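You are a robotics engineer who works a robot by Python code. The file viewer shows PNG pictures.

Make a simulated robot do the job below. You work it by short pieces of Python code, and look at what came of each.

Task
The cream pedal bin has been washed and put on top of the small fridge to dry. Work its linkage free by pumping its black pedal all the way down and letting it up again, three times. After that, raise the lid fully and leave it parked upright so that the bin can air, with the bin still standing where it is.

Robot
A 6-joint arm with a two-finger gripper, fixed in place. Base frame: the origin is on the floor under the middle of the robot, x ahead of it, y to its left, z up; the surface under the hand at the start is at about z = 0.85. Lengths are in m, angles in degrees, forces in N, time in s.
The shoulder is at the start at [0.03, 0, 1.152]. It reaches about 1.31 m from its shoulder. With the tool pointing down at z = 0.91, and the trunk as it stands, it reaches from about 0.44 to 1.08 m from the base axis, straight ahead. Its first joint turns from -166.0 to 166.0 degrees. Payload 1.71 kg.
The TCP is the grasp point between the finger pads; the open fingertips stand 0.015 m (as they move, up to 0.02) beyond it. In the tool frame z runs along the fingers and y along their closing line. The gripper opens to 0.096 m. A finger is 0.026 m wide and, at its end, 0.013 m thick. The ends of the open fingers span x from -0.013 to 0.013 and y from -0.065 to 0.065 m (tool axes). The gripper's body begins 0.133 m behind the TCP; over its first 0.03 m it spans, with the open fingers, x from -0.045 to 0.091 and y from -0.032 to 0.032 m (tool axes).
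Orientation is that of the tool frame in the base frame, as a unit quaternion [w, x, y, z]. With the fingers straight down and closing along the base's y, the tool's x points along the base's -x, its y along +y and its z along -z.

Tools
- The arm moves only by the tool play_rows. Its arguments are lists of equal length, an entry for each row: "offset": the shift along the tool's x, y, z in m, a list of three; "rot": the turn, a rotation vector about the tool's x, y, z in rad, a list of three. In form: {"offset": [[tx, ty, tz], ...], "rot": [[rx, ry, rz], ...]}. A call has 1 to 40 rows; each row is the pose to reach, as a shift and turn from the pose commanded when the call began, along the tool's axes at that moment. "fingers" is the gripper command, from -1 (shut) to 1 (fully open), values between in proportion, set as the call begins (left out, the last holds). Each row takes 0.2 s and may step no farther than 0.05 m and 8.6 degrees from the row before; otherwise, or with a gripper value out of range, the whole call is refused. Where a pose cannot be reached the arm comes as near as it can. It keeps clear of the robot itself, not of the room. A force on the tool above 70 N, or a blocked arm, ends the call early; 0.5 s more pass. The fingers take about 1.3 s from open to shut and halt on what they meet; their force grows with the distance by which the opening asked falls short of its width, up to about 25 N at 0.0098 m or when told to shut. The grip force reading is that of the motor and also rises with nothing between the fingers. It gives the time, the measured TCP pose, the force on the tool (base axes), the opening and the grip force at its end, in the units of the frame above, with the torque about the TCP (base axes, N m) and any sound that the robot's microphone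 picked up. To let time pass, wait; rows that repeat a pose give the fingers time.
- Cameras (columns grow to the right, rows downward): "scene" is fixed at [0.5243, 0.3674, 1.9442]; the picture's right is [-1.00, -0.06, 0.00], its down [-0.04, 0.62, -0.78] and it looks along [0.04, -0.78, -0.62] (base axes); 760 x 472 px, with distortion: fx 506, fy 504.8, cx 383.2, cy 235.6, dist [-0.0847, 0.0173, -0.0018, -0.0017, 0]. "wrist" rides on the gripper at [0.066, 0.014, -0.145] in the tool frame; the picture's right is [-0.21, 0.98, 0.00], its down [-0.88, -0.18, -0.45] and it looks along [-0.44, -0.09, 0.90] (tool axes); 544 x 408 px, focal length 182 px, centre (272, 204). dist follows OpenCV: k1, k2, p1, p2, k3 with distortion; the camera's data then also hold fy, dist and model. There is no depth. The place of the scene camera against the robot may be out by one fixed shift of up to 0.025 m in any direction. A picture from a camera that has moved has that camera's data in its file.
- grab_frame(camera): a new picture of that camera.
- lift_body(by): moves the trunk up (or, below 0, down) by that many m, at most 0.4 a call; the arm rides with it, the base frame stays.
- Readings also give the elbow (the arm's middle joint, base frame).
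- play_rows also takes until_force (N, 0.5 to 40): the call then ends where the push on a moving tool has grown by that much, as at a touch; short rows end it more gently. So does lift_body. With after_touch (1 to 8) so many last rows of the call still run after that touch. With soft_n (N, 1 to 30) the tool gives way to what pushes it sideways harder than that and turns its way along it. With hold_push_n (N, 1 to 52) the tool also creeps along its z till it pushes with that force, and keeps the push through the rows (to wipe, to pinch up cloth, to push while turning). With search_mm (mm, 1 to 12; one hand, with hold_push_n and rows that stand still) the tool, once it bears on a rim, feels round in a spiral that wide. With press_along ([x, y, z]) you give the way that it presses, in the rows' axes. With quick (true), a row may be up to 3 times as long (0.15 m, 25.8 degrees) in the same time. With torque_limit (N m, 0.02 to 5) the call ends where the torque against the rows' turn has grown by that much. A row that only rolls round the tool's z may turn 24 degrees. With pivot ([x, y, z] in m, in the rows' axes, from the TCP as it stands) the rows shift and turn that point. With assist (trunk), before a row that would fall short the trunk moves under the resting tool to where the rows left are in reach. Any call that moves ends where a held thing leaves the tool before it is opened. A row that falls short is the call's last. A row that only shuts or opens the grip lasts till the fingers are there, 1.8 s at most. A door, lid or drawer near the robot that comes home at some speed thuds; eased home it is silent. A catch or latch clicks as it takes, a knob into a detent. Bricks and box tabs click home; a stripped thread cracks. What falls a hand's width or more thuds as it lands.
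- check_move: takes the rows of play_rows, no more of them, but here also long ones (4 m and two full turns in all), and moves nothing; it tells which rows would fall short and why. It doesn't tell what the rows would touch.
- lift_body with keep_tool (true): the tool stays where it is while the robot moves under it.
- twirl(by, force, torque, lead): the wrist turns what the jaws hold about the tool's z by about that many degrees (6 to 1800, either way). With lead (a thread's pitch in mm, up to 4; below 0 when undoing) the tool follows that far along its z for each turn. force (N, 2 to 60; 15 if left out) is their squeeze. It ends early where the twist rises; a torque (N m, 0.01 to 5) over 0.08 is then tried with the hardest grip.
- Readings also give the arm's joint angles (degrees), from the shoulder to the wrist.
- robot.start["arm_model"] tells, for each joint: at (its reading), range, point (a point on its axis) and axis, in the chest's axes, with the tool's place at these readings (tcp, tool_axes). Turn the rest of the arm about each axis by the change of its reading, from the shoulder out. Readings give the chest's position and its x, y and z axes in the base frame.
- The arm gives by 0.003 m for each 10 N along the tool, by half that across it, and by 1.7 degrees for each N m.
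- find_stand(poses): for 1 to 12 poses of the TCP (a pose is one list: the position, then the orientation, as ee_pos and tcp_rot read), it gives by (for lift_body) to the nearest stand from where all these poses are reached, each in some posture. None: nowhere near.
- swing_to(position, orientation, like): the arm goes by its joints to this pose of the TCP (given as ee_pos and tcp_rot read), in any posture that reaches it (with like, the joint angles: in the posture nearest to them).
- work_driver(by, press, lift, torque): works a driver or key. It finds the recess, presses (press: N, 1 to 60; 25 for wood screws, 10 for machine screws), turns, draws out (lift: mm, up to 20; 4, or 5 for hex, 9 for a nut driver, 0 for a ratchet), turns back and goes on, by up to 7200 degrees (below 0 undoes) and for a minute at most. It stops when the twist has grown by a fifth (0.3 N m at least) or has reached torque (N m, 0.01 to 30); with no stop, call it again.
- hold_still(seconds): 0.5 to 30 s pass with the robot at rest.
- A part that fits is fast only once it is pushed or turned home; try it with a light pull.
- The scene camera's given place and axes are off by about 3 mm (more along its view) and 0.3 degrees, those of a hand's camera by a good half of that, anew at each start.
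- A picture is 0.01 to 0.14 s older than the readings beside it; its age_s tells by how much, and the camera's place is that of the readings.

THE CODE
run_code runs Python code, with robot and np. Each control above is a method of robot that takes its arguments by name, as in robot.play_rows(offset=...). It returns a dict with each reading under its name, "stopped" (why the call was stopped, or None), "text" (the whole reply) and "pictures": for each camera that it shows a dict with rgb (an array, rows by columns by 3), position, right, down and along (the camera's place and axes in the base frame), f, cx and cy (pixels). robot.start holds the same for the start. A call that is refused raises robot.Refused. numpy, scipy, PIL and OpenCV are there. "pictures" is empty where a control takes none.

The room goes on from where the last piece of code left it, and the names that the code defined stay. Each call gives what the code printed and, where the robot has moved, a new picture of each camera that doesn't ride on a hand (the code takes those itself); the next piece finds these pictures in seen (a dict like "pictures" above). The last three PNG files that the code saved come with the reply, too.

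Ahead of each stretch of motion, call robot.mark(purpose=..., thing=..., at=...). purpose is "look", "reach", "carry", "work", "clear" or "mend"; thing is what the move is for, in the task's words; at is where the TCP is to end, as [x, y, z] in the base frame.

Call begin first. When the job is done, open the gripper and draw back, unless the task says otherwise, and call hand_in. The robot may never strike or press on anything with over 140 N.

Request:
begin()

```text
The code runs in /workdir/runs/start0.
time: 0.0
ee_pos: [0.5024, -0.3376, 1.6088]
tcp_rot: [-0.001, 0.001, 1.0, 0.0]
wrist_force: [0.5, -0.3, -0.6]
moment: [-0.01, -0.02, -0.04]
grip_width: 0.096
grasp_force: 0.1
joint angles: [37.2, 6.1, 0.0, 61.4, 0.4, 89.3, -37.2]
elbow: [0.0724, -0.0339, 1.6495]
trunk travel left (down, up): [-0.319, 0.071]
chest position: [0.0191, 0.0006, 1.1507]
chest axes: [[0.9999, 0.0003, -0.0156], [-0.0003, 1.0, 0.0], [0.0156, 0.0, 0.9999]]
at 0 s; pictures: scene
```

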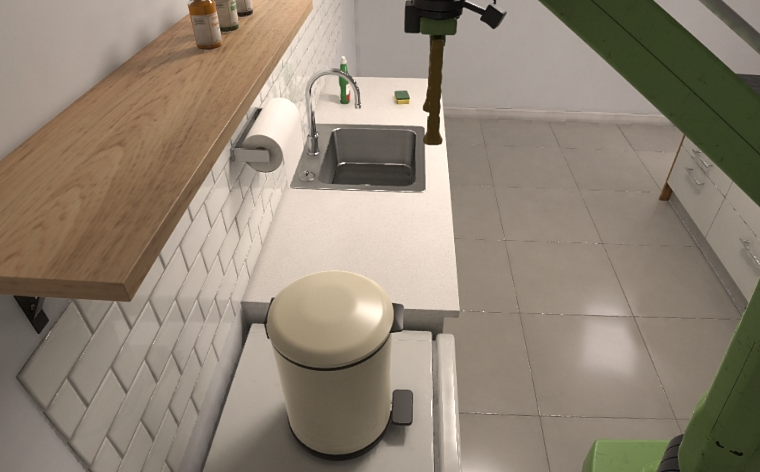

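```python
from PIL import Image
s=robot.start
for k,v in s.items():
    if k!='pictures': print(k, v)
print(s['pictures'].keys())
p=robot.grab_frame(camera='scene')
print(p.keys())
sc=p['pictures']['scene']
print({k:v for k,v in sc.items() if k!='rgb'})
w=robot.grab_frame(camera='wrist')['pictures']['wrist']
print({k:v for k,v in w.items() if k!='rgb'})
Image.fromarray(w['rgb']).resize((1088,816),Image.LANCZOS).save('w0.png')
Image.fromarray(sc['rgb']).crop((220,240,480,472)).resize((1040,928),Image.LANCZOS).save('s0.png')
w0=w;sc0=sc
```

```text
stopped None
text time: 0.0
ee_pos: [0.5024, -0.3376, 1.6088]
tcp_rot: [-0.001, 0.001, 1.0, 0.0]
wrist_force: [0.5, -0.3, -0.6]
moment: [-0.01, -0.02, -0.04]
grip_width: 0.096
grasp_force: 0.1
joint angles: [37.2, 6.1, 0.0, 61.4, 0.4, 89.3, -37.2]
elbow: [0.0724, -0.0339, 1.6495]
trunk travel left (down, up): [-0.319, 0.071]
chest position: [0.0191, 0.0006, 1.1507]
chest axes: [[0.9999, 0.0003, -0.0156], [-0.0003, 1.0, 0.0], [0.0156, 0.0, 0.9999]]
time 0.0
ee_pos [0.5024, -0.3376, 1.6088]
tcp_rot [-0.001, 0.001, 1.0, 0.0]
wrist_force [0.5, -0.3, -0.6]
moment [-0.01, -0.02, -0.04]
grip_width 0.096
grasp_force 0.1
joint angles [37.2, 6.1, 0.0, 61.4, 0.4, 89.3, -37.2]
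elbow [0.0724, -0.0339, 1.6495]
trunk travel left (down, up) [-0.319, 0.071]
chest position [0.0191, 0.0006, 1.1507]
chest axes [[0.9999, 0.0003, -0.0156], [-0.0003, 1.0, 0.0], [0.0156, 0.0, 0.9999]]
arm_model {'at': [37.23, 6.13, 0.0, 61.41, 0.45, 89.29, -37.24], 'range': [[-164.0, 164.0], [-52.0, 84.0], [0.0, 0.0], [28.0, 167.0], [-164.0, 164.0], [-115.0, 115.0], [-172.0, 172.0]], 'point': [[0.0148, 0.0, -0.1774], [0.012, 0.0, 0.0006], [0.0224, -0.0097, 0.1497], [0.0467, -0.0322, 0.4976], [0.3654, -0.277, 0.7231], [0.445, -0.3375, 0.7243], [0.447, -0.3376, 0.6593]], 'axis': [[0.0156, 0.0, -0.9999], [0.0, 0.0, 0.0], [0.0, 0.0, 0.0], [0.0, 0.0, 0.0], [0.7961, -0.605, 0.0124], [0.6048, 0.7962, 0.0173], [0.0302, -0.0012, -0.9996]], 'slides': [False, False, False, False, False, False, False], 'tcp': [0.4526, -0.3378, 0.4724], 'tool_axes': [[-0.9995, -0.0001, -0.0302], [-0.0001, 1.0, -0.0012], [0.0302, -0.0012, -0.9996]]}
dict_keys(['scene', 'wrist'])
dict_keys(['stopped', 'text', 'taken', 'pictures'])
{'position': array([0.5243, 0.3674, 1.9442]), 'right': array([-0.9984, -0.057 ,  0.    ]), 'down': array([-0.0355,  0.6216, -0.7825]), 'along': array([ 0.0446, -0.7812, -0.6226]), 'f': 506.0, 'cx': 383.2, 'cy': 235.6, 'fy': 504.8, 'dist': array([-0.0847,  0.0173, -0.0018, -0.0017,  0.    ]), 'model': 'radial', 'age_s': 0.019}
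{'position': array([ 0.4371, -0.3236,  1.7527]), 'right': array([ 0.2056,  0.9786, -0.0024]), 'down': array([ 0.8764, -0.183 ,  0.4453]), 'along': array([ 0.4354, -0.0937, -0.8953]), 'f': 181.7, 'cx': 272.0, 'cy': 204.0, 'age_s': 0.033}
at 0 s; pictures: w0.png, s0.png
```

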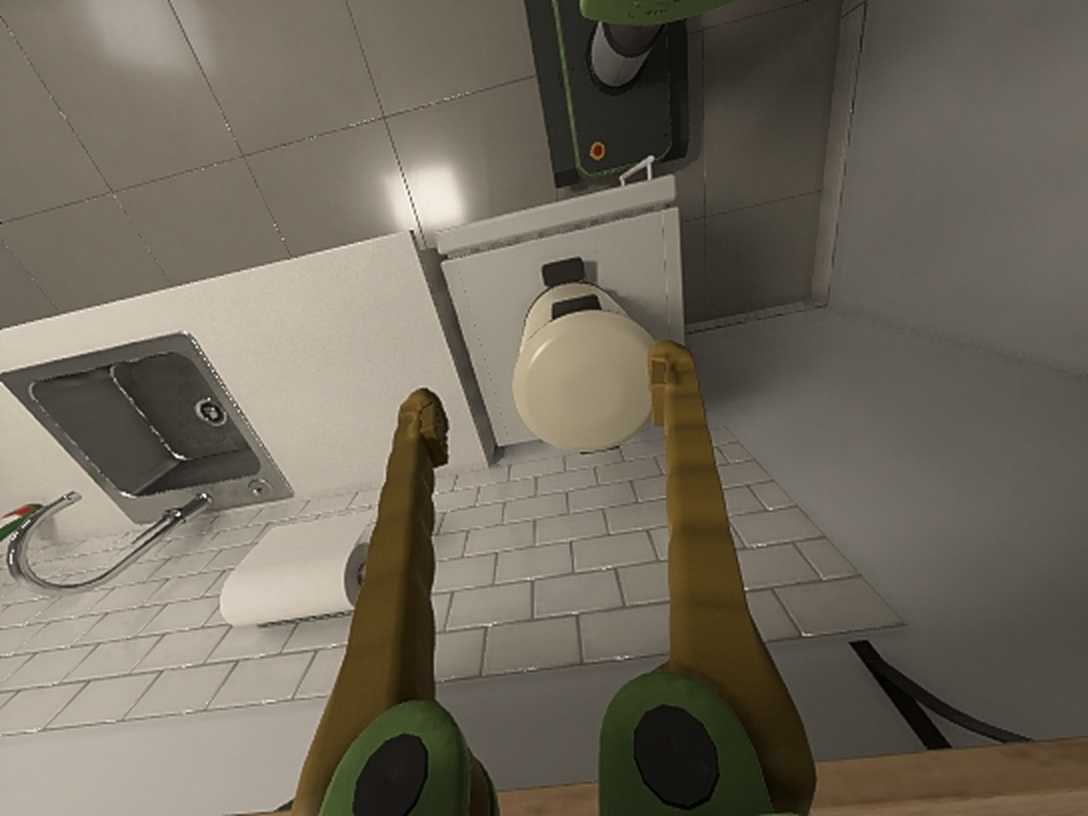

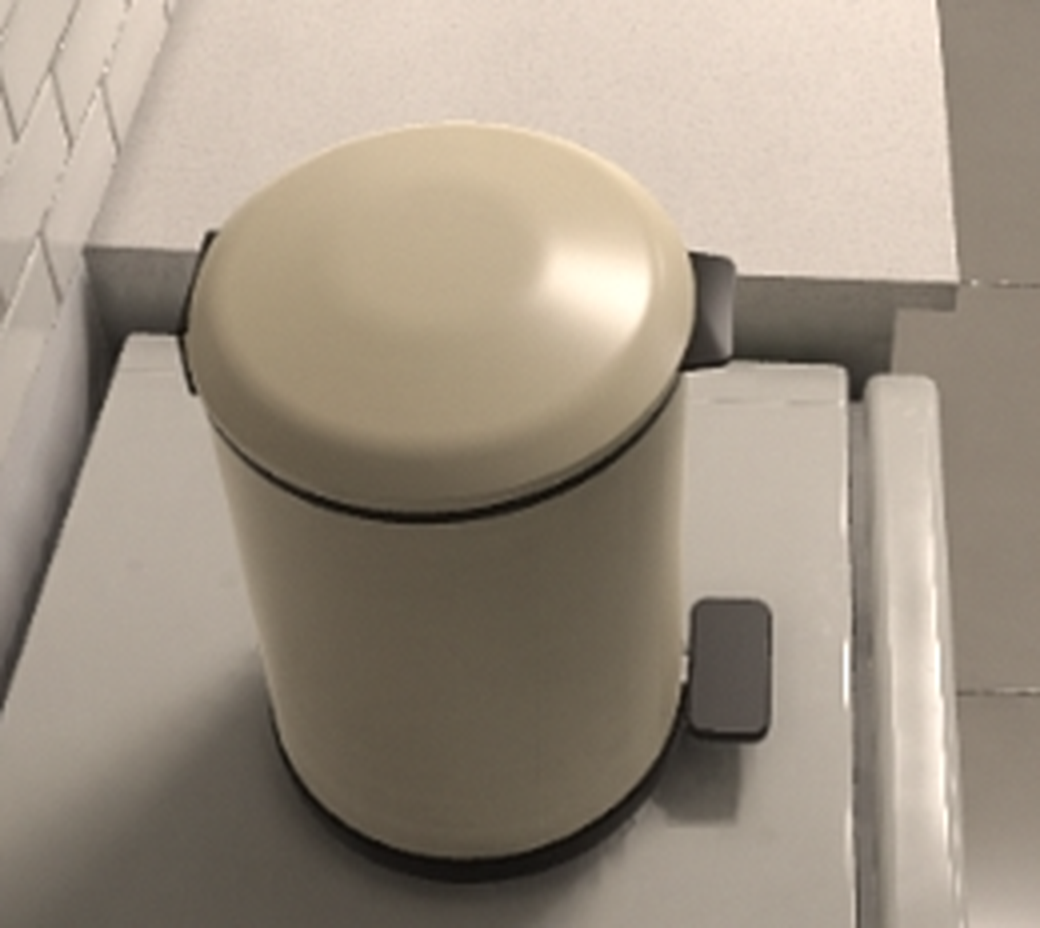

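```python
import cv2
from scipy.spatial.transform import Rotation as R
def ray(c,u,v):
    if 'dist' in c:
        K=np.array([[c['f'],0,c['cx']],[0,c.get('fy',c['f']),c['cy']],[0,0,1]])
        x,y=cv2.undistortPoints(np.array([[[u,v]]],float),K,np.array(c['dist'],float))[0,0]
    else:
        x,y=(u-c['cx'])/c['f'],(v-c['cy'])/c['f']
    d=x*np.array(c['right'])+y*np.array(c['down'])+np.array(c['along'])
    return np.array(c['position']),d/np.linalg.norm(d)
def proj(c,P):
    P=np.atleast_2d(P)-np.array(c['position'])
    X=np.stack([P@c['right'],P@c['down'],P@c['along']],1)
    K=np.array([[c['f'],0,c['cx']],[0,c.get('fy',c['f']),c['cy']],[0,0,1]])
    return cv2.projectPoints(X,np.zeros(3),np.zeros(3),K,np.array(c.get('dist',np.zeros(5)),float))[0][:,0]
def onz(c,u,v,z):
    o,d=ray(c,u,v);return o+d*(z-o[2])/d[2]
def tri(obs):
    A=np.zeros((3,3));b=np.zeros(3);rs=[ray(*o) for o in obs]
    for o,d in rs:
        M=np.eye(3)-np.outer(d,d);A+=M;b+=M@o
    P=np.linalg.solve(A,b)
    return P.round(4),[round(float(np.linalg.norm(np.cross(P-o,d))),4) for o,d in rs]
def crop(c,box,k,name,gain=1.0):
    im=Image.fromarray(np.clip(c['rgb']*gain,0,255).astype(np.uint8)).crop(box)
    im.resize((im.width*k,im.height*k),Image.BICUBIC).save(name)
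crop(w0,(240,115,350,235),9,'a.png',1.4)
crop(sc0,(360,285,440,435),7,'b.png',1.2)
```

```text
at 0 s; pictures: a.png, b.png
```

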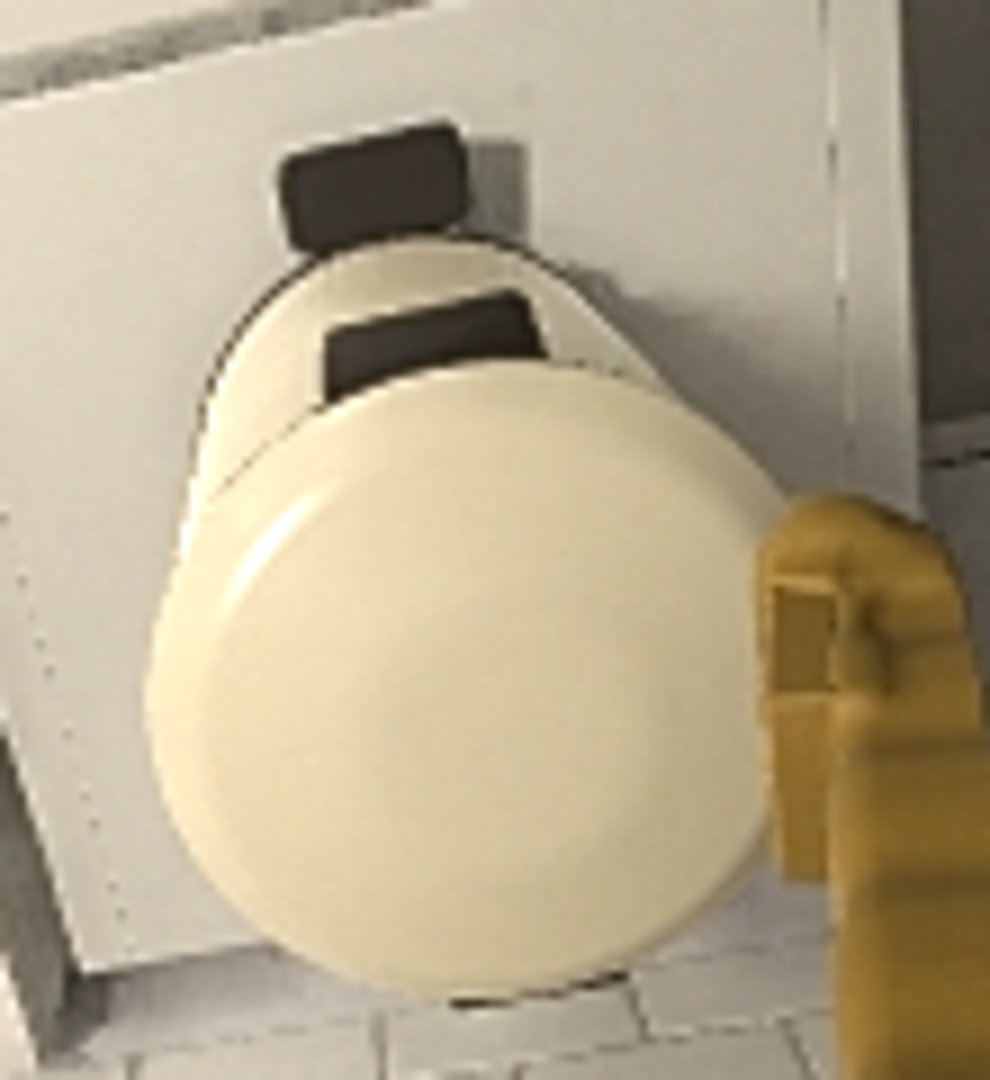

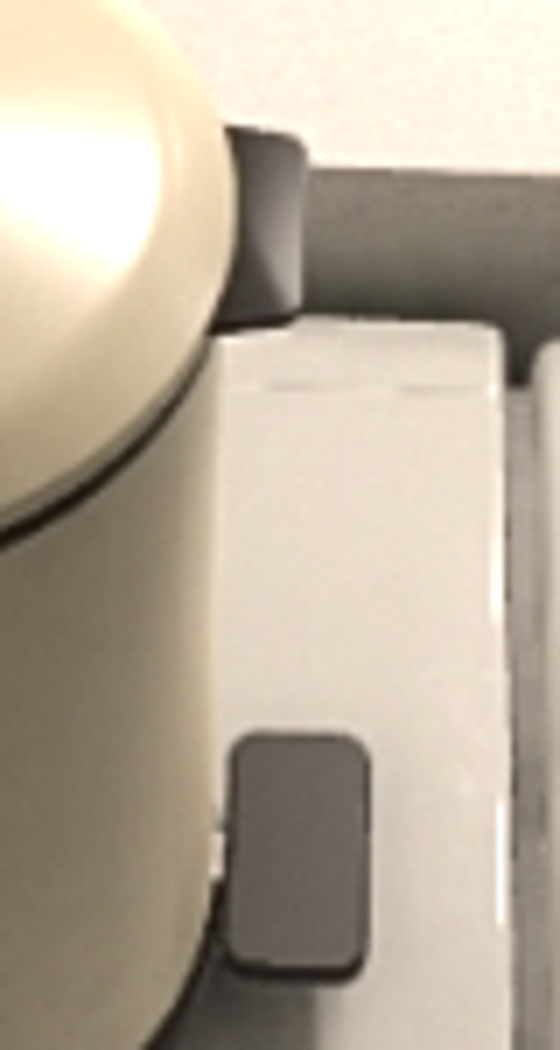

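```python
W=lambda x,y:(w0,240+x/9,115+y/9)
S=lambda x,y:(sc0,360+x/7,285+y/7)
print('pedal centre',tri([W(374,188),S(298,850)]))
print('pedal front -y',tri([W(275,160),S(372,735)]))
print('pedal front +y',tri([W(459,118),S(368,970)]))
print('pedal rear -y',tri([W(293,257),S(231,733)]))
print('pedal rear +y',tri([W(474,217),S(224,965)]))
print('tab front -y',tri([W(322,330),S(308,138)]))
print('tab front +y',tri([W(525,287),S(300,315)]))
print('fridge corner',tri([(w0,441/2,261/2),S(503,323)]))
print('counter corner',tri([(w0,411/2,230/2),(sc0,459,310.5)]))
print('counter back corner',tri([(w0,490/2,467/2),(sc0,241.5,301.5)]))
print('fridge back corner',tri([(w0,497/2,447/2),(sc0,251,324)]))
print('sink corner',tri([(w0,190/2,330/2),(sc0,426,191)]))
print('sink corner',tri([(w0,294/2,497/2),(sc0,290,187)]))
print(proj(sc0,[[0.5024,-0.3376-0.055,1.594],[0.5024,-0.3376+0.055,1.594]]))
crop(sc0,(390,0,520,160),6,'b.png',1.2)
```

```text
pedal centre (array([ 0.524 , -0.3013,  0.9032]), [0.0073, 0.0073])
pedal front -y (array([ 0.5006, -0.3458,  0.9066]), [0.0079, 0.0079])
pedal front +y (array([ 0.5005, -0.2558,  0.9061]), [0.0078, 0.0078])
pedal rear -y (array([ 0.5479, -0.3466,  0.9029]), [0.0069, 0.0069])
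pedal rear +y (array([ 0.5468, -0.2557,  0.9056]), [0.0075, 0.0075])
tab front -y (array([ 0.5291, -0.3332,  1.2142]), [0.0065, 0.0065])
tab front +y (array([ 0.5295, -0.2675,  1.2137]), [0.0064, 0.0064])
fridge corner (array([ 0.449 , -0.5671,  0.8674]), [0.0068, 0.0068])
counter corner (array([ 0.3788, -0.5909,  0.9288]), [0.0071, 0.0071])
counter back corner (array([ 0.9775, -0.5896,  0.9319]), [0.0047, 0.0047])
fridge back corner (array([ 0.9606, -0.5741,  0.8584]), [0.0065, 0.0065])
sink corner (array([ 0.4668, -1.1171,  0.9706]), [0.0079, 0.0079])
sink corner (array([ 0.9509, -1.1475,  0.9512]), [0.0052, 0.0052])
[[423.62582648 113.10925416]
 [424.17709058 145.8220028 ]]
at 0 s; pictures: b.png
```

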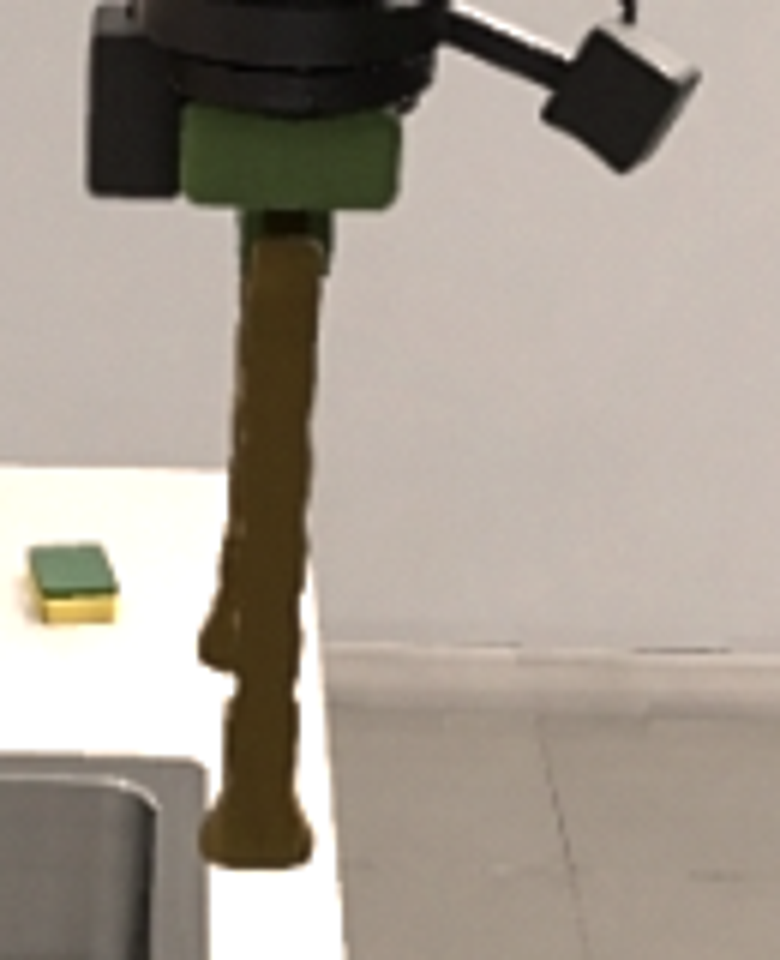

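```python
from scipy.optimize import least_squares
pairs={'pc':[W(374,188),S(298,850)],'pf-':[W(275,160),S(372,735)],'pf+':[W(459,118),S(368,970)],'pr-':[W(293,257),S(231,733)],'pr+':[W(474,217),S(224,965)],
'tf-':[W(322,330),S(308,138)],'tf+':[W(525,287),S(300,315)],'fr':[(w0,441/2,261/2),S(503,323)],'cc':[(w0,411/2,230/2),(sc0,459,310.5)],'cb':[(w0,490/2,467/2),(sc0,241.5,301.5)],'fb':[(w0,497/2,447/2),(sc0,251,324)]}
def shifted(c,d):
    c=dict(c);c['position']=np.array(sc0['position'])+d;return c
for al in [-0.02,-0.01,0,0.01,0.02]:
    def res(q):
        d=q[0]*sc0['right']+q[1]*sc0['down']+al*sc0['along']
        c=shifted(sc0,d)
        return (proj(c,[[0.5024,-0.3376-0.055,1.594],[0.5024,-0.3376+0.055,1.594]])-[[431.5,111.7],[432.7,144.7]]).ravel()
    r=least_squares(res,[0,0]);q=r.x;d=q[0]*sc0['right']+q[1]*sc0['down']+al*sc0['along']
    c=shifted(sc0,d)
    print(al,d.round(4),r.fun.round(2))
    for k in ['pc','tf-','tf+','fr','fb','cc','cb']:
        a,b=pairs[k];print('   ',k,tri([a,(c,b[1],b[2])]))
```

```text
-0.02 [0.0133 0.0203 0.0076] [-0.13  0.67  0.12 -0.6 ]
    pc (array([ 0.532 , -0.3015,  0.8769]), [0.0022, 0.0022])
    tf- (array([ 0.5374, -0.3345,  1.1972]), [0.0013, 0.0013])
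    tf+ (array([ 0.5377, -0.2667,  1.1969]), [0.0012, 0.0012])
    fr (array([ 0.4547, -0.5753,  0.8408]), [0.0017, 0.0017])
    fb (array([ 0.9853, -0.5853,  0.8255]), [0.0019, 0.0019])
    cc (array([ 0.3824, -0.5992,  0.9054]), [0.0021, 0.0021])
    cb (array([ 1.0033, -0.6018,  0.9011]), [0.0002, 0.0002])
-0.01 [0.0128 0.0111 0.003 ] [-0.14  0.46  0.13 -0.41]
    pc (array([ 0.5313, -0.3018,  0.8861]), [0.0018, 0.0018])
    tf- (array([ 0.5367, -0.3345,  1.2022]), [0.0011, 0.0011])
    tf+ (array([ 0.537 , -0.2673,  1.2022]), [0.0009, 0.0009])
    fr (array([ 0.4548, -0.573 ,  0.8493]), [0.0013, 0.0013])
    fb (array([ 0.9795, -0.5826,  0.8349]), [0.0021, 0.0021])
    cc (array([ 0.3834, -0.5968,  0.9131]), [0.0016, 0.0016])
    cb (array([ 0.9973, -0.5989,  0.9096]), [0.0005, 0.0005])
0 [ 0.0124  0.0019 -0.0015] [-0.15  0.24  0.13 -0.21]
    pc (array([ 0.5306, -0.3021,  0.8953]), [0.0015, 0.0015])
    tf- (array([ 0.536 , -0.3344,  1.2072]), [0.0009, 0.0009])
    tf+ (array([ 0.5363, -0.2679,  1.2074]), [0.0007, 0.0007])
    fr (array([ 0.455 , -0.5707,  0.8579]), [0.0009, 0.0009])
    fb (array([ 0.9737, -0.5799,  0.8443]), [0.0023, 0.0023])
    cc (array([ 0.3843, -0.5943,  0.9207]), [0.0011, 0.0011])
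    cb (array([ 0.9913, -0.596 ,  0.9181]), [0.0007, 0.0007])
0.01 [ 0.0119 -0.0072 -0.0061] [-0.16  0.01  0.14 -0.01]
    pc (array([ 0.5299, -0.3024,  0.9044]), [0.0012, 0.0012])
    tf- (array([ 0.5354, -0.3344,  1.2121]), [0.0006, 0.0006])
    tf+ (array([ 0.5356, -0.2684,  1.2126]), [0.0004, 0.0004])
    fr (array([ 0.4552, -0.5684,  0.8665]), [0.0005, 0.0005])
    fb (array([ 0.9679, -0.5771,  0.8537]), [0.0025, 0.0025])
    cc (array([ 0.3852, -0.5919,  0.9284]), [0.0007, 0.0007])
    cb (array([ 0.9854, -0.5931,  0.9265]), [0.001, 0.001])
0.02 [ 0.0115 -0.0164 -0.0107] [-0.17 -0.22  0.15  0.2 ]
    pc (array([ 0.5292, -0.3026,  0.9136]), [0.0008, 0.0008])
    tf- (array([ 0.5347, -0.3343,  1.2171]), [0.0004, 0.0004])
    tf+ (array([ 0.5349, -0.269 ,  1.2179]), [0.0002, 0.0002])
    fr (array([ 0.4554, -0.5661,  0.875 ]), [0.0002, 0.0002])
    fb (array([ 0.9621, -0.5744,  0.8631]), [0.0027, 0.0027])
    cc (array([ 0.3862, -0.5895,  0.936 ]), [0.0002, 0.0002])
    cb (array([ 0.9794, -0.5902,  0.935 ]), [0.0013, 0.0013])
at 0 s; pictures: none, as the robot has not moved
```

```python
DS=np.array([0.0124,0.0019,-0.0015])
c0=shifted(sc0,DS)
S4=lambda x,y:(220+x/4,240+y/4)
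# base ring bottom on z=.85
def circ(P):
    P=np.array(P)[:,:2]
    r=least_squares(lambda q:np.linalg.norm(P-q[:2],axis=1)-q[2],[*P.mean(0),0.1]);return r.x.round(4),r.fun.round(4)
base=[(272,735),(300,795),(350,845),(400,872),(470,884),(540,872),(600,840),(650,790),(683,730)]
print('base',circ([onz(c0,*S4(*p),0.852) for p in base]))
rim=[(212,425),(260,475),(330,506),(420,518),(500,509),(570,481),(630,437),(672,385)]
for z in [1.18,1.19,1.20,1.21]:
    print('rim',z,circ([onz(c0,*S4(*p),z) for p in rim]))
lid=[(148,700),(170,590),(215,495),(320,408),(480,360),(620,372),(740,455),(765,820),(690,920),(560,990),(400,992),(280,950),(190,850)]
for z in [1.19,1.20,1.21,1.22]:
    print('lid',z,circ([onz(*W(*p),z) for p in lid]))
print('hinge',tri([W(450,1003),(c0,*S4(207,232))]),tri([W(630,975),(c0,*S4(180,335))]))
for z in [1.19,1.2,1.21,1.22]: print(onz(c0,*S4(207,232),z),onz(c0,*S4(180,335),z))
# shelf
for z in [1.5,1.55,1.6,1.65]:
    print(z,onz(c0,127,284,z).round(3),onz(c0,312,0,z).round(3),onz(w0,1088/2,737/2,z-0.025).round(3),onz(w0,560/2,783/2,z-0.025).round(3))
crop(sc0,(250,280,310,360),12,'b.png',1.2)
```

```text
base (array([ 0.6798, -0.3063,  0.1254]), array([ 0.0013, -0.0014, -0.0014,  0.0004,  0.0015,  0.001 , -0.0006,
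       -0.0015,  0.0008]))
rim 1.18 (array([ 0.6838, -0.3136,  0.1256]), array([-0.0004,  0.0006, -0.0001, -0.0002,  0.0005, -0.0003, -0.0007,
        0.0006]))
rim 1.19 (array([ 0.6819, -0.3046,  0.124 ]), array([-0.0004,  0.0006, -0.0001, -0.0002,  0.0005, -0.0003, -0.0007,
        0.0006]))
rim 1.2 (array([ 0.68  , -0.2957,  0.1223]), array([-0.0004,  0.0006, -0.0001, -0.0002,  0.0005, -0.0003, -0.0007,
        0.0006]))
rim 1.21 (array([ 0.6781, -0.2867,  0.1207]), array([-0.0004,  0.0006, -0.0001, -0.0002,  0.0005, -0.0003, -0.0007,
        0.0006]))
lid 1.19 (array([ 0.6876, -0.3035,  0.1272]), array([-0.0024, -0.0031,  0.0003,  0.0004,  0.0011,  0.0032,  0.0004,
       -0.0061, -0.0004,  0.0033,  0.0015,  0.003 , -0.0011]))
lid 1.2 (array([ 0.6832, -0.3038,  0.125 ]), array([-0.0024, -0.0031,  0.0003,  0.0004,  0.0011,  0.0032,  0.0004,
       -0.006 , -0.0004,  0.0032,  0.0014,  0.0029, -0.0011]))
lid 1.21 (array([ 0.6787, -0.3042,  0.1227]), array([-0.0023, -0.003 ,  0.0003,  0.0004,  0.001 ,  0.0031,  0.0004,
       -0.0059, -0.0004,  0.0032,  0.0014,  0.0029, -0.001 ]))
lid 1.22 (array([ 0.6743, -0.3046,  0.1204]), array([-0.0023, -0.0029,  0.0003,  0.0004,  0.001 ,  0.0031,  0.0004,
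       -0.0058, -0.0004,  0.0031,  0.0014,  0.0028, -0.001 ]))
hinge (array([ 0.803 , -0.3362,  1.2078]), [0.0002, 0.0002]) (array([ 0.8006, -0.265 ,  1.2112]), [0.0012, 0.0012])
[ 0.80969428 -0.35346828  1.19      ] [ 0.80703354 -0.28248264  1.19      ]
[ 0.80606741 -0.34386594  1.2       ] [ 0.80344202 -0.27382338  1.2       ]
[ 0.80244055 -0.3342636   1.21      ] [ 0.7998505  -0.26516412  1.21      ]
[ 0.79881368 -0.32466126  1.22      ] [ 0.79625898 -0.25650486  1.22      ]
1.5 [ 0.889 -0.068  1.5  ] [ 0.896 -1.513  1.5  ] [1.298 0.352 1.475] [ 1.296 -0.476  1.475]
1.55 [ 0.849 -0.018  1.55 ] [ 0.856 -1.3    1.55 ] [1.143 0.23  1.525] [ 1.142 -0.449  1.525]
1.6 [0.809 0.031 1.6  ] [ 0.815 -1.088  1.6  ] [0.988 0.109 1.575] [ 0.987 -0.421  1.575]
1.65 [0.77 0.08 1.65] [ 0.774 -0.875  1.65 ] [ 0.833 -0.013  1.625] [ 0.832 -0.394  1.625]
at 0 s; pictures: b.png
```

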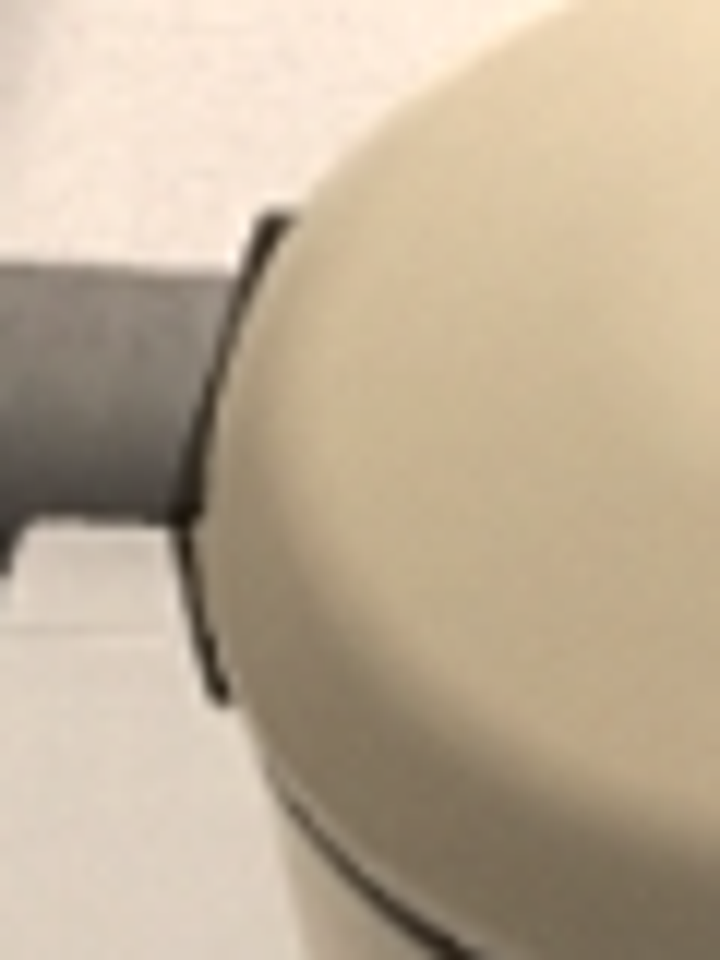

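```python
def Rt(th,yaw=0):
    t=np.radians(th)
    M=np.array([[-np.cos(t),0,-np.sin(t)],[0,1,0],[np.sin(t),0,-np.cos(t)]]).T
    return R.from_euler('z',yaw,degrees=True)*R.from_matrix(M)
def q2R(q): return R.from_quat([q[1],q[2],q[3],q[0]])
def R2q(r):
    q=r.as_quat();return [float(q[3]),float(q[0]),float(q[1]),float(q[2])]
cmd=[np.array(s['ee_pos']),q2R(s['tcp_rot'])]
def rows(poses,base=None):
    p0,r0=base or cmd
    return dict(offset=[r0.inv().apply(np.array(p)-p0).tolist() for p,r in poses],rot=[(r0.inv()*r).as_rotvec().tolist() for p,r in poses])
Y=-0.302
test=[([0.47,-0.31,1.28],Rt(25)),([0.515,Y,0.95],Rt(25)),([0.515,Y,0.88],Rt(25)),([0.49,Y,1.05],Rt(55)),([0.50,Y,1.17],Rt(85)),([0.53,Y,1.18],Rt(90)),([0.6,Y,1.38],Rt(90)),([0.83,Y,1.45],Rt(90))]
print(robot.check_move(**rows(test))['text'])
print(robot.find_stand(poses=[list(p)+R2q(r) for p,r in test])['text'])
```

```text
would fall short: row 3 (row 3: joint 3 at its end (1 is at the shoulder); short by 0.006 m and 0.0 degrees; another posture of the arm reaches the last pose; with assist the robot looks for a place from which the rows are in reach)
by: -0.1
at 0 s; pictures: scene
```

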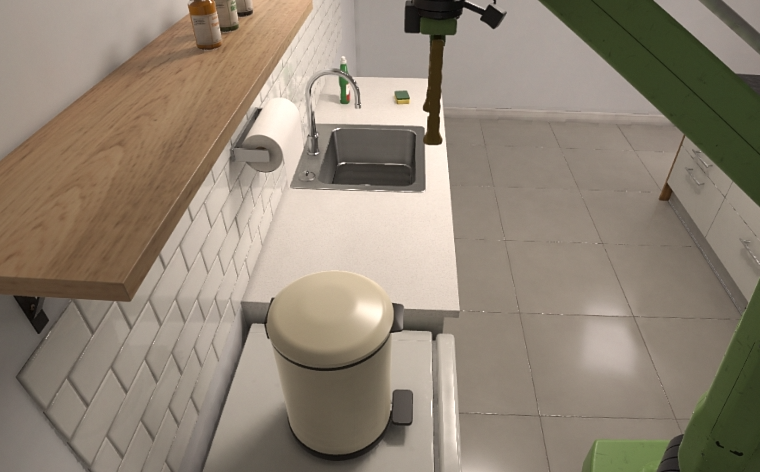

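```python
for th,yaw in [(20,0),(25,0),(30,0),(35,0),(40,0),(30,15),(35,15),(45,0)]:
    test=[([0.47,-0.31,1.28],Rt(th,yaw)),([0.515,Y,0.95],Rt(th,yaw)),([0.515,Y,0.92],Rt(th,yaw)),([0.515,Y,0.90],Rt(th,yaw)),([0.515,Y,0.88],Rt(th,yaw)),([0.515,Y,0.865],Rt(th,yaw))]
    print(th,yaw,robot.check_move(**rows(test))['text'])
    print('   ',robot.find_stand(poses=[list(p)+R2q(r) for p,r in test])['text'])
```

```text
20 0 every row is in reach
    by: -0.1
25 0 would fall short: row 5, 6 (row 5: joint 3 at its end (1 is at the shoulder); short by 0.007 m and 0.0 degrees; the last pose is in reach with the trunk moved by -0.05 m; with assist the robot looks for a place from which the rows are in reach)
    by: -0.1
30 0 would fall short: row 4, 5, 6 (row 4: joint 3 at its end (1 is at the shoulder); short by 0.006 m and 0.0 degrees; the last pose is in reach with the trunk moved by -0.05 m; with assist the robot looks for a place from which the rows are in reach)
    by: -0.1
35 0 would fall short: row 3, 4, 5, 6 (row 3: joint 3 at its end (1 is at the shoulder); short by 0.006 m and 0.0 degrees; the last pose is in reach with the trunk moved by -0.1 m; with assist the robot looks for a place from which the rows are in reach)
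    by: -0.1
40 0 would fall short: row 3, 4, 5, 6 (row 3: joint 3 at its end (1 is at the shoulder); short by 0.027 m and 0.0 degrees; the last pose is in reach with the trunk moved by -0.1 m; with assist the robot looks for a place from which the rows are in reach)
    by: None
30 15 would fall short: row 5, 6 (row 5: joint 3 at its end (1 is at the shoulder); short by 0.01 m and 0.0 degrees; the last pose is in reach with the trunk moved by -0.05 m; with assist the robot looks for a place from which the rows are in reach)
    by: -0.1
35 15 would fall short: row 4, 5, 6 (row 4: joint 3 at its end (1 is at the shoulder); short by 0.008 m and 0.0 degrees; the last pose is in reach with the trunk moved by -0.05 m; with assist the robot looks for a place from which the rows are in reach)
    by: -0.1
45 0 would fall short: row 1, 2, 3, 4, 5, 6 (row 1: the arm would meet the robot's body; short by 0.041 m and 6.0 degrees; the last pose is in reach with the trunk moved by -0.15 m; with assist the robot looks for a place from which the rows are in reach)
    by: None
at 0 s; pictures: scene
```

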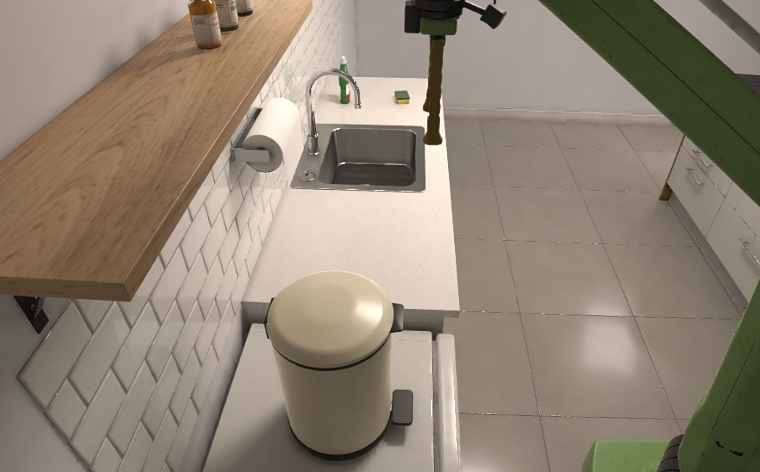

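```python
H=np.array([0.805,Y,1.20])
def arc(a,r=0.275,dz=-0.015):
    a=np.radians(a);return H+[-r*np.cos(a),0,r*np.sin(a)+dz]
for thl,yaw in [(90,0),(80,0),(70,0),(60,0),(80,-15),(80,15)]:
    test=[([0.475,-0.315,1.30],Rt(15)),([0.475,-0.305,1.15],Rt(20)),([0.515,Y,0.93],Rt(20)),([0.515,Y,0.868],Rt(20)),([0.515,Y,0.93],Rt(20))]
    for t in np.linspace(0.1,1,10):
        test.append(([0.515-0.02*np.sin(t*np.pi/2),Y,0.93+t*0.24],Rt(20+(thl-20)*t,yaw*t)))
    for a in range(0,105,10): test.append((arc(a),Rt(thl,yaw)))
    print(thl,yaw,robot.check_move(**rows(test))['text'])
```

```text
90 0 every row is in reach
80 0 every row is in reach
70 0 every row is in reach
60 0 every row is in reach
80 -15 every row is in reach
80 15 every row is in reach
at 0 s; pictures: scene
```

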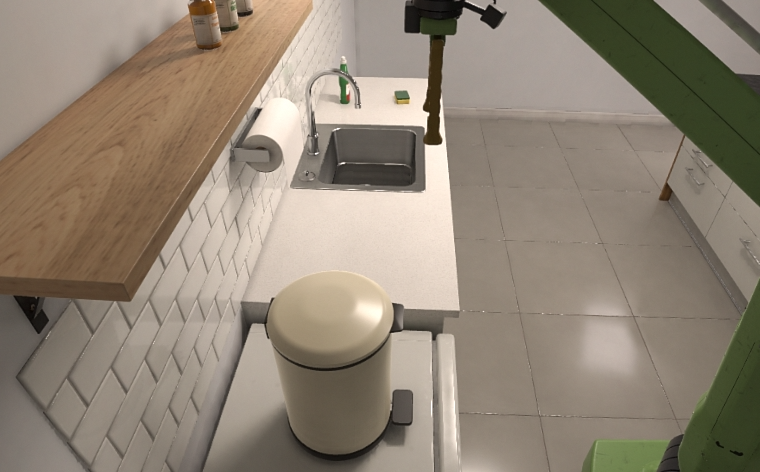

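```python
from scipy.spatial.transform import Slerp
from scipy.interpolate import PchipInterpolator
def path(way,step=0.035,dstep=6.0,ease=True):
    P=np.array([cmd[0]]+[np.array(p,float) for p,r in way]);Rs=R.concatenate([cmd[1]]+[r for p,r in way])
    L=[max(np.linalg.norm(P[i+1]-P[i])/step,np.degrees((Rs[i].inv()*Rs[i+1]).magnitude())/dstep,1e-3) for i in range(len(way))]
    T=np.r_[0,np.cumsum(L)]
    n=int(np.ceil(T[-1]))+(2 if ease else 0)
    v=np.ones(n)
    if ease and n>=4: v[0]=v[-1]=0.33;v[1]=v[-2]=0.72
    t=np.minimum(np.cumsum(v)/v.sum()*T[-1],T[-1])
    f=PchipInterpolator(T,P);sl=Slerp(T,Rs)
    return [(f(x),sl(x)) for x in t]
def play(poses,**kw):
    global last
    r=robot.play_rows(**rows(poses),**kw);last=r
    if r['stopped']: cmd[:]=[np.array(r['ee_pos']),q2R(r['tcp_rot'])]
    else: cmd[:]=[np.array(poses[-1][0],float),poses[-1][1]]
    print(r['text']);return r
def wrist(name='w.png',gain=1.3):
    w=robot.grab_frame(camera='wrist')['pictures']['wrist'];crop(w,(0,0,544,408),2,name,gain);return w
def scene():
    return shifted(robot.grab_frame(camera='scene')['pictures']['scene'],DS)
robot.mark(purpose='reach',thing='black pedal',at=[0.518,Y,0.935])
r=play(path([([0.478,-0.315,1.32],Rt(16))]),fingers=-1)
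w1=wrist();c1=scene();r1=r
crop(c1,(360,90,520,350),4,'b.png')
```

```text
time: 3.3
ee_pos: [0.4764, -0.3152, 1.3224]
tcp_rot: [0.14, 0.001, 0.99, -0.002]
wrist_force: [0.2, -0.7, -0.9]
moment: [-0.01, 0.01, -0.03]
grip_width: 0.0002
grasp_force: 23.6
joint angles: [41.6, -9.5, 0.0, 99.2, 11.2, 77.2, -42.9]
elbow: [-0.033, 0.0549, 1.6432]
joints allow a turn about the tool's z of: [210.0, -130.0]
trunk travel left (down, up): [-0.319, 0.071]
chest position: [0.0188, 0.0006, 1.1507]
chest axes: [[0.9999, 0.0, -0.0153], [0.0, 1.0, 0.0], [0.0153, 0.0, 0.9999]]
at 3 s; pictures: scene, w.png, b.png
```

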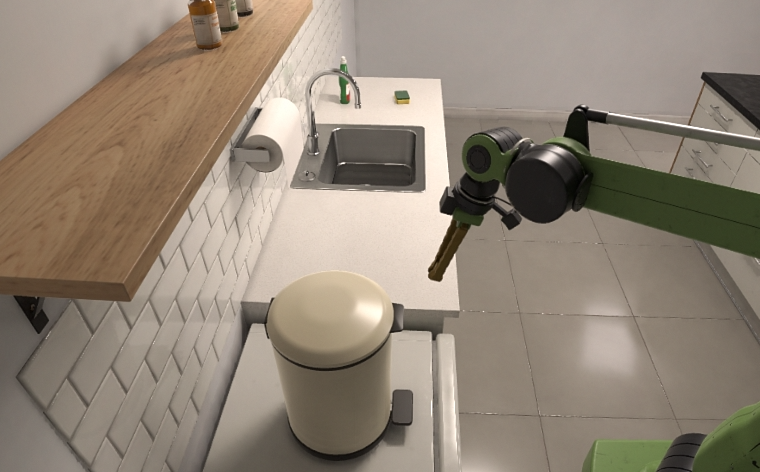

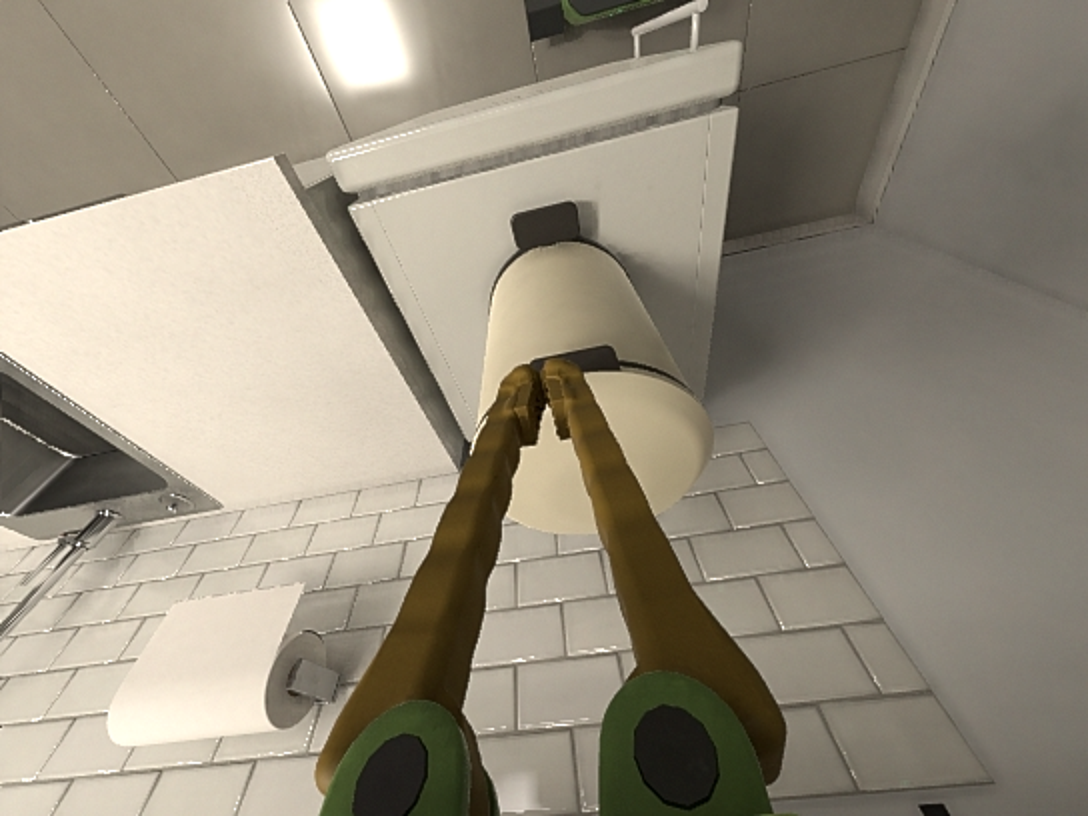

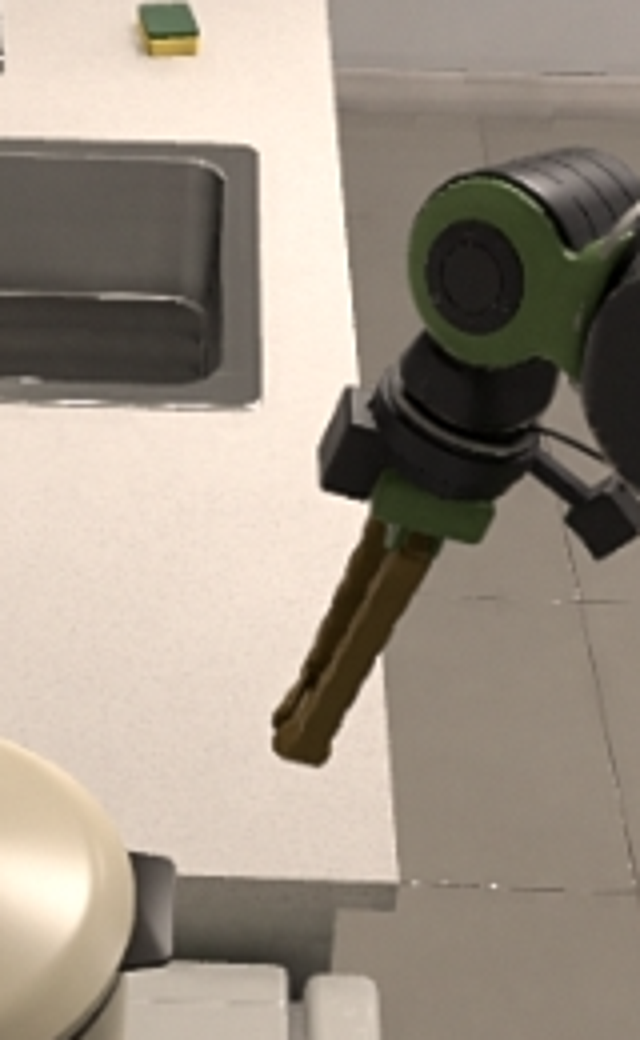

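```python
crop(w1,(240,90,330,200),10,'a.png',1.6)
print(tri([W(374,188),(w1,545.5/2,226/2),(c0,*S(298,850)[1:])]))
print(tri([(w1,545.5/2,226/2),(c0,*S(298,850)[1:])]))
print(tri([W(525,287),(w1,613/2,344/2),(c0,*S(300,315)[1:])]))
print(tri([(w1,613/2,344/2),(c0,*S(300,315)[1:])]),tri([W(525,287),(w1,613/2,344/2)]))
print('fridge',tri([(w0,441/2,261/2),(w1,348/2,206/2)]),tri([(w0,678/2,207/2),(w1,738/2,106/2)]))
p=np.array(r1['ee_pos']);Rr=q2R(r1['tcp_rot'])
for L in [0.015,0.02]:
    print((proj(c1,p+Rr.apply([[-0.013,0.013,L],[0.013,0.013,L],[-0.013,-0.013,L]]))-[360,90])*4)
```

```text
(array([ 0.5299, -0.3016,  0.8949]), [0.0024, 0.0019, 0.0008])
(array([ 0.5286, -0.3008,  0.8961]), [0.0007, 0.0007])
(array([ 0.5356, -0.2673,  1.2061]), [0.0017, 0.0024, 0.0011])
(array([ 0.5345, -0.2669,  1.2067]), [0.0016, 0.0016]) (array([ 0.5386, -0.266 ,  1.198 ]), [0.001, 0.001])
fridge (array([ 0.4562, -0.5754,  0.8417]), [0.0001, 0.0001]) (array([ 0.4565, -0.0274,  0.8392]), [0.0024, 0.0024])
[[273.28089885 753.96180084]
 [327.26063919 767.55295629]
 [272.78383865 715.34365181]]
[[269.62940491 761.49015891]
 [323.44451504 775.0041731 ]
 [269.21416621 722.84179393]]
at 3 s; pictures: a.png
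```

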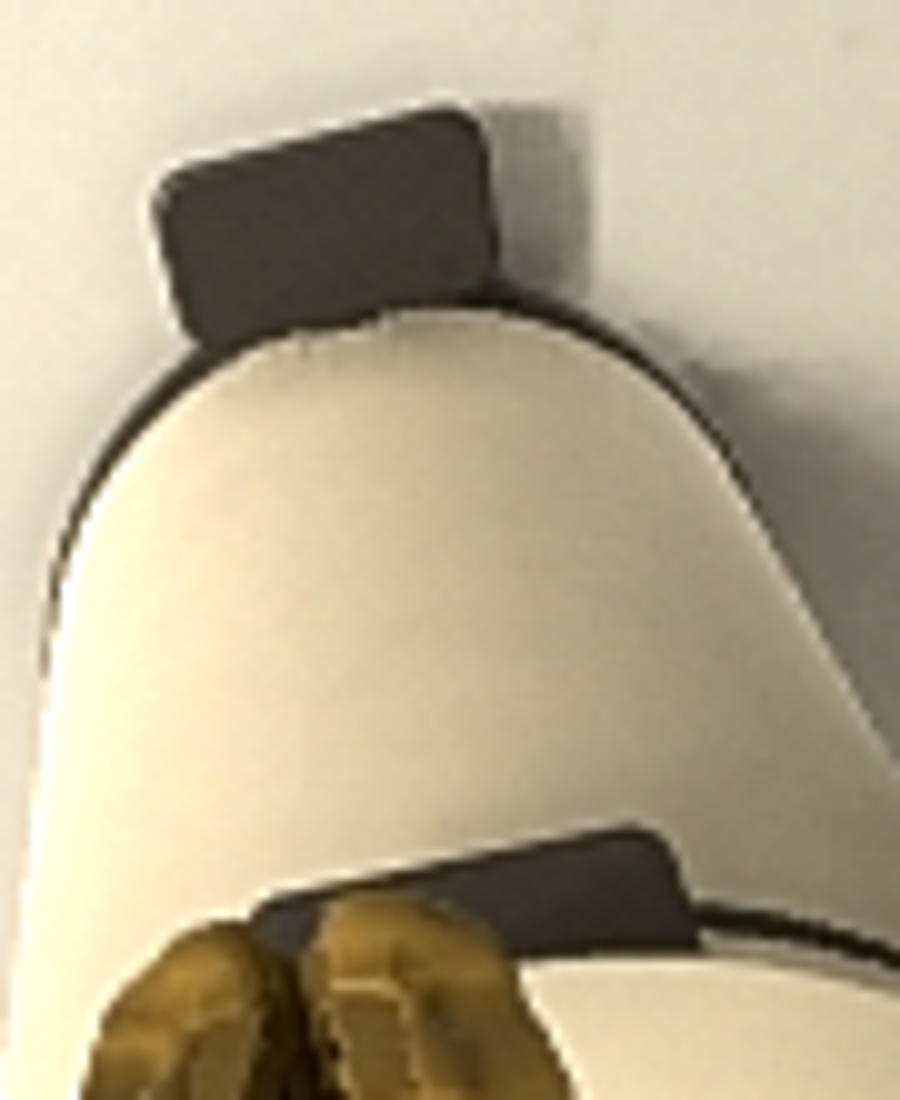

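```python
Y=-0.301
robot.mark(purpose='reach',thing='black pedal',at=[0.527,Y,0.928])
r=play(path([([0.478,-0.307,1.19],Rt(19)),([0.495,Y,1.04],Rt(20)),([0.527,Y,0.928],Rt(20))]))
w2=wrist();c2=scene();r2=r
crop(c2,(340,300,500,460),6,'b.png')
print(robot.check_move(**rows([([0.527,Y,0.865],Rt(20))]))['text'])
```

```text
time: 7.1
ee_pos: [0.5265, -0.3011, 0.9294]
tcp_rot: [0.174, -0.001, 0.985, 0.002]
wrist_force: [-0.1, -0.6, -0.4]
moment: [0.01, -0.01, 0.01]
grip_width: 0.0002
grasp_force: 23.1
joint angles: [37.7, 26.2, 0.0, 157.7, 13.3, 73.7, -39.7]
elbow: [0.2053, -0.1358, 1.5995]
joints allow a turn about the tool's z of: [210.0, -130.0]
trunk travel left (down, up): [-0.319, 0.071]
chest position: [0.0192, 0.0006, 1.1507]
chest axes: [[0.9999, 0.0, -0.0157], [0.0, 1.0, 0.0], [0.0157, 0.0, 0.9999]]
every row is in reach
at 7 s; pictures: scene, w.png, b.png
```

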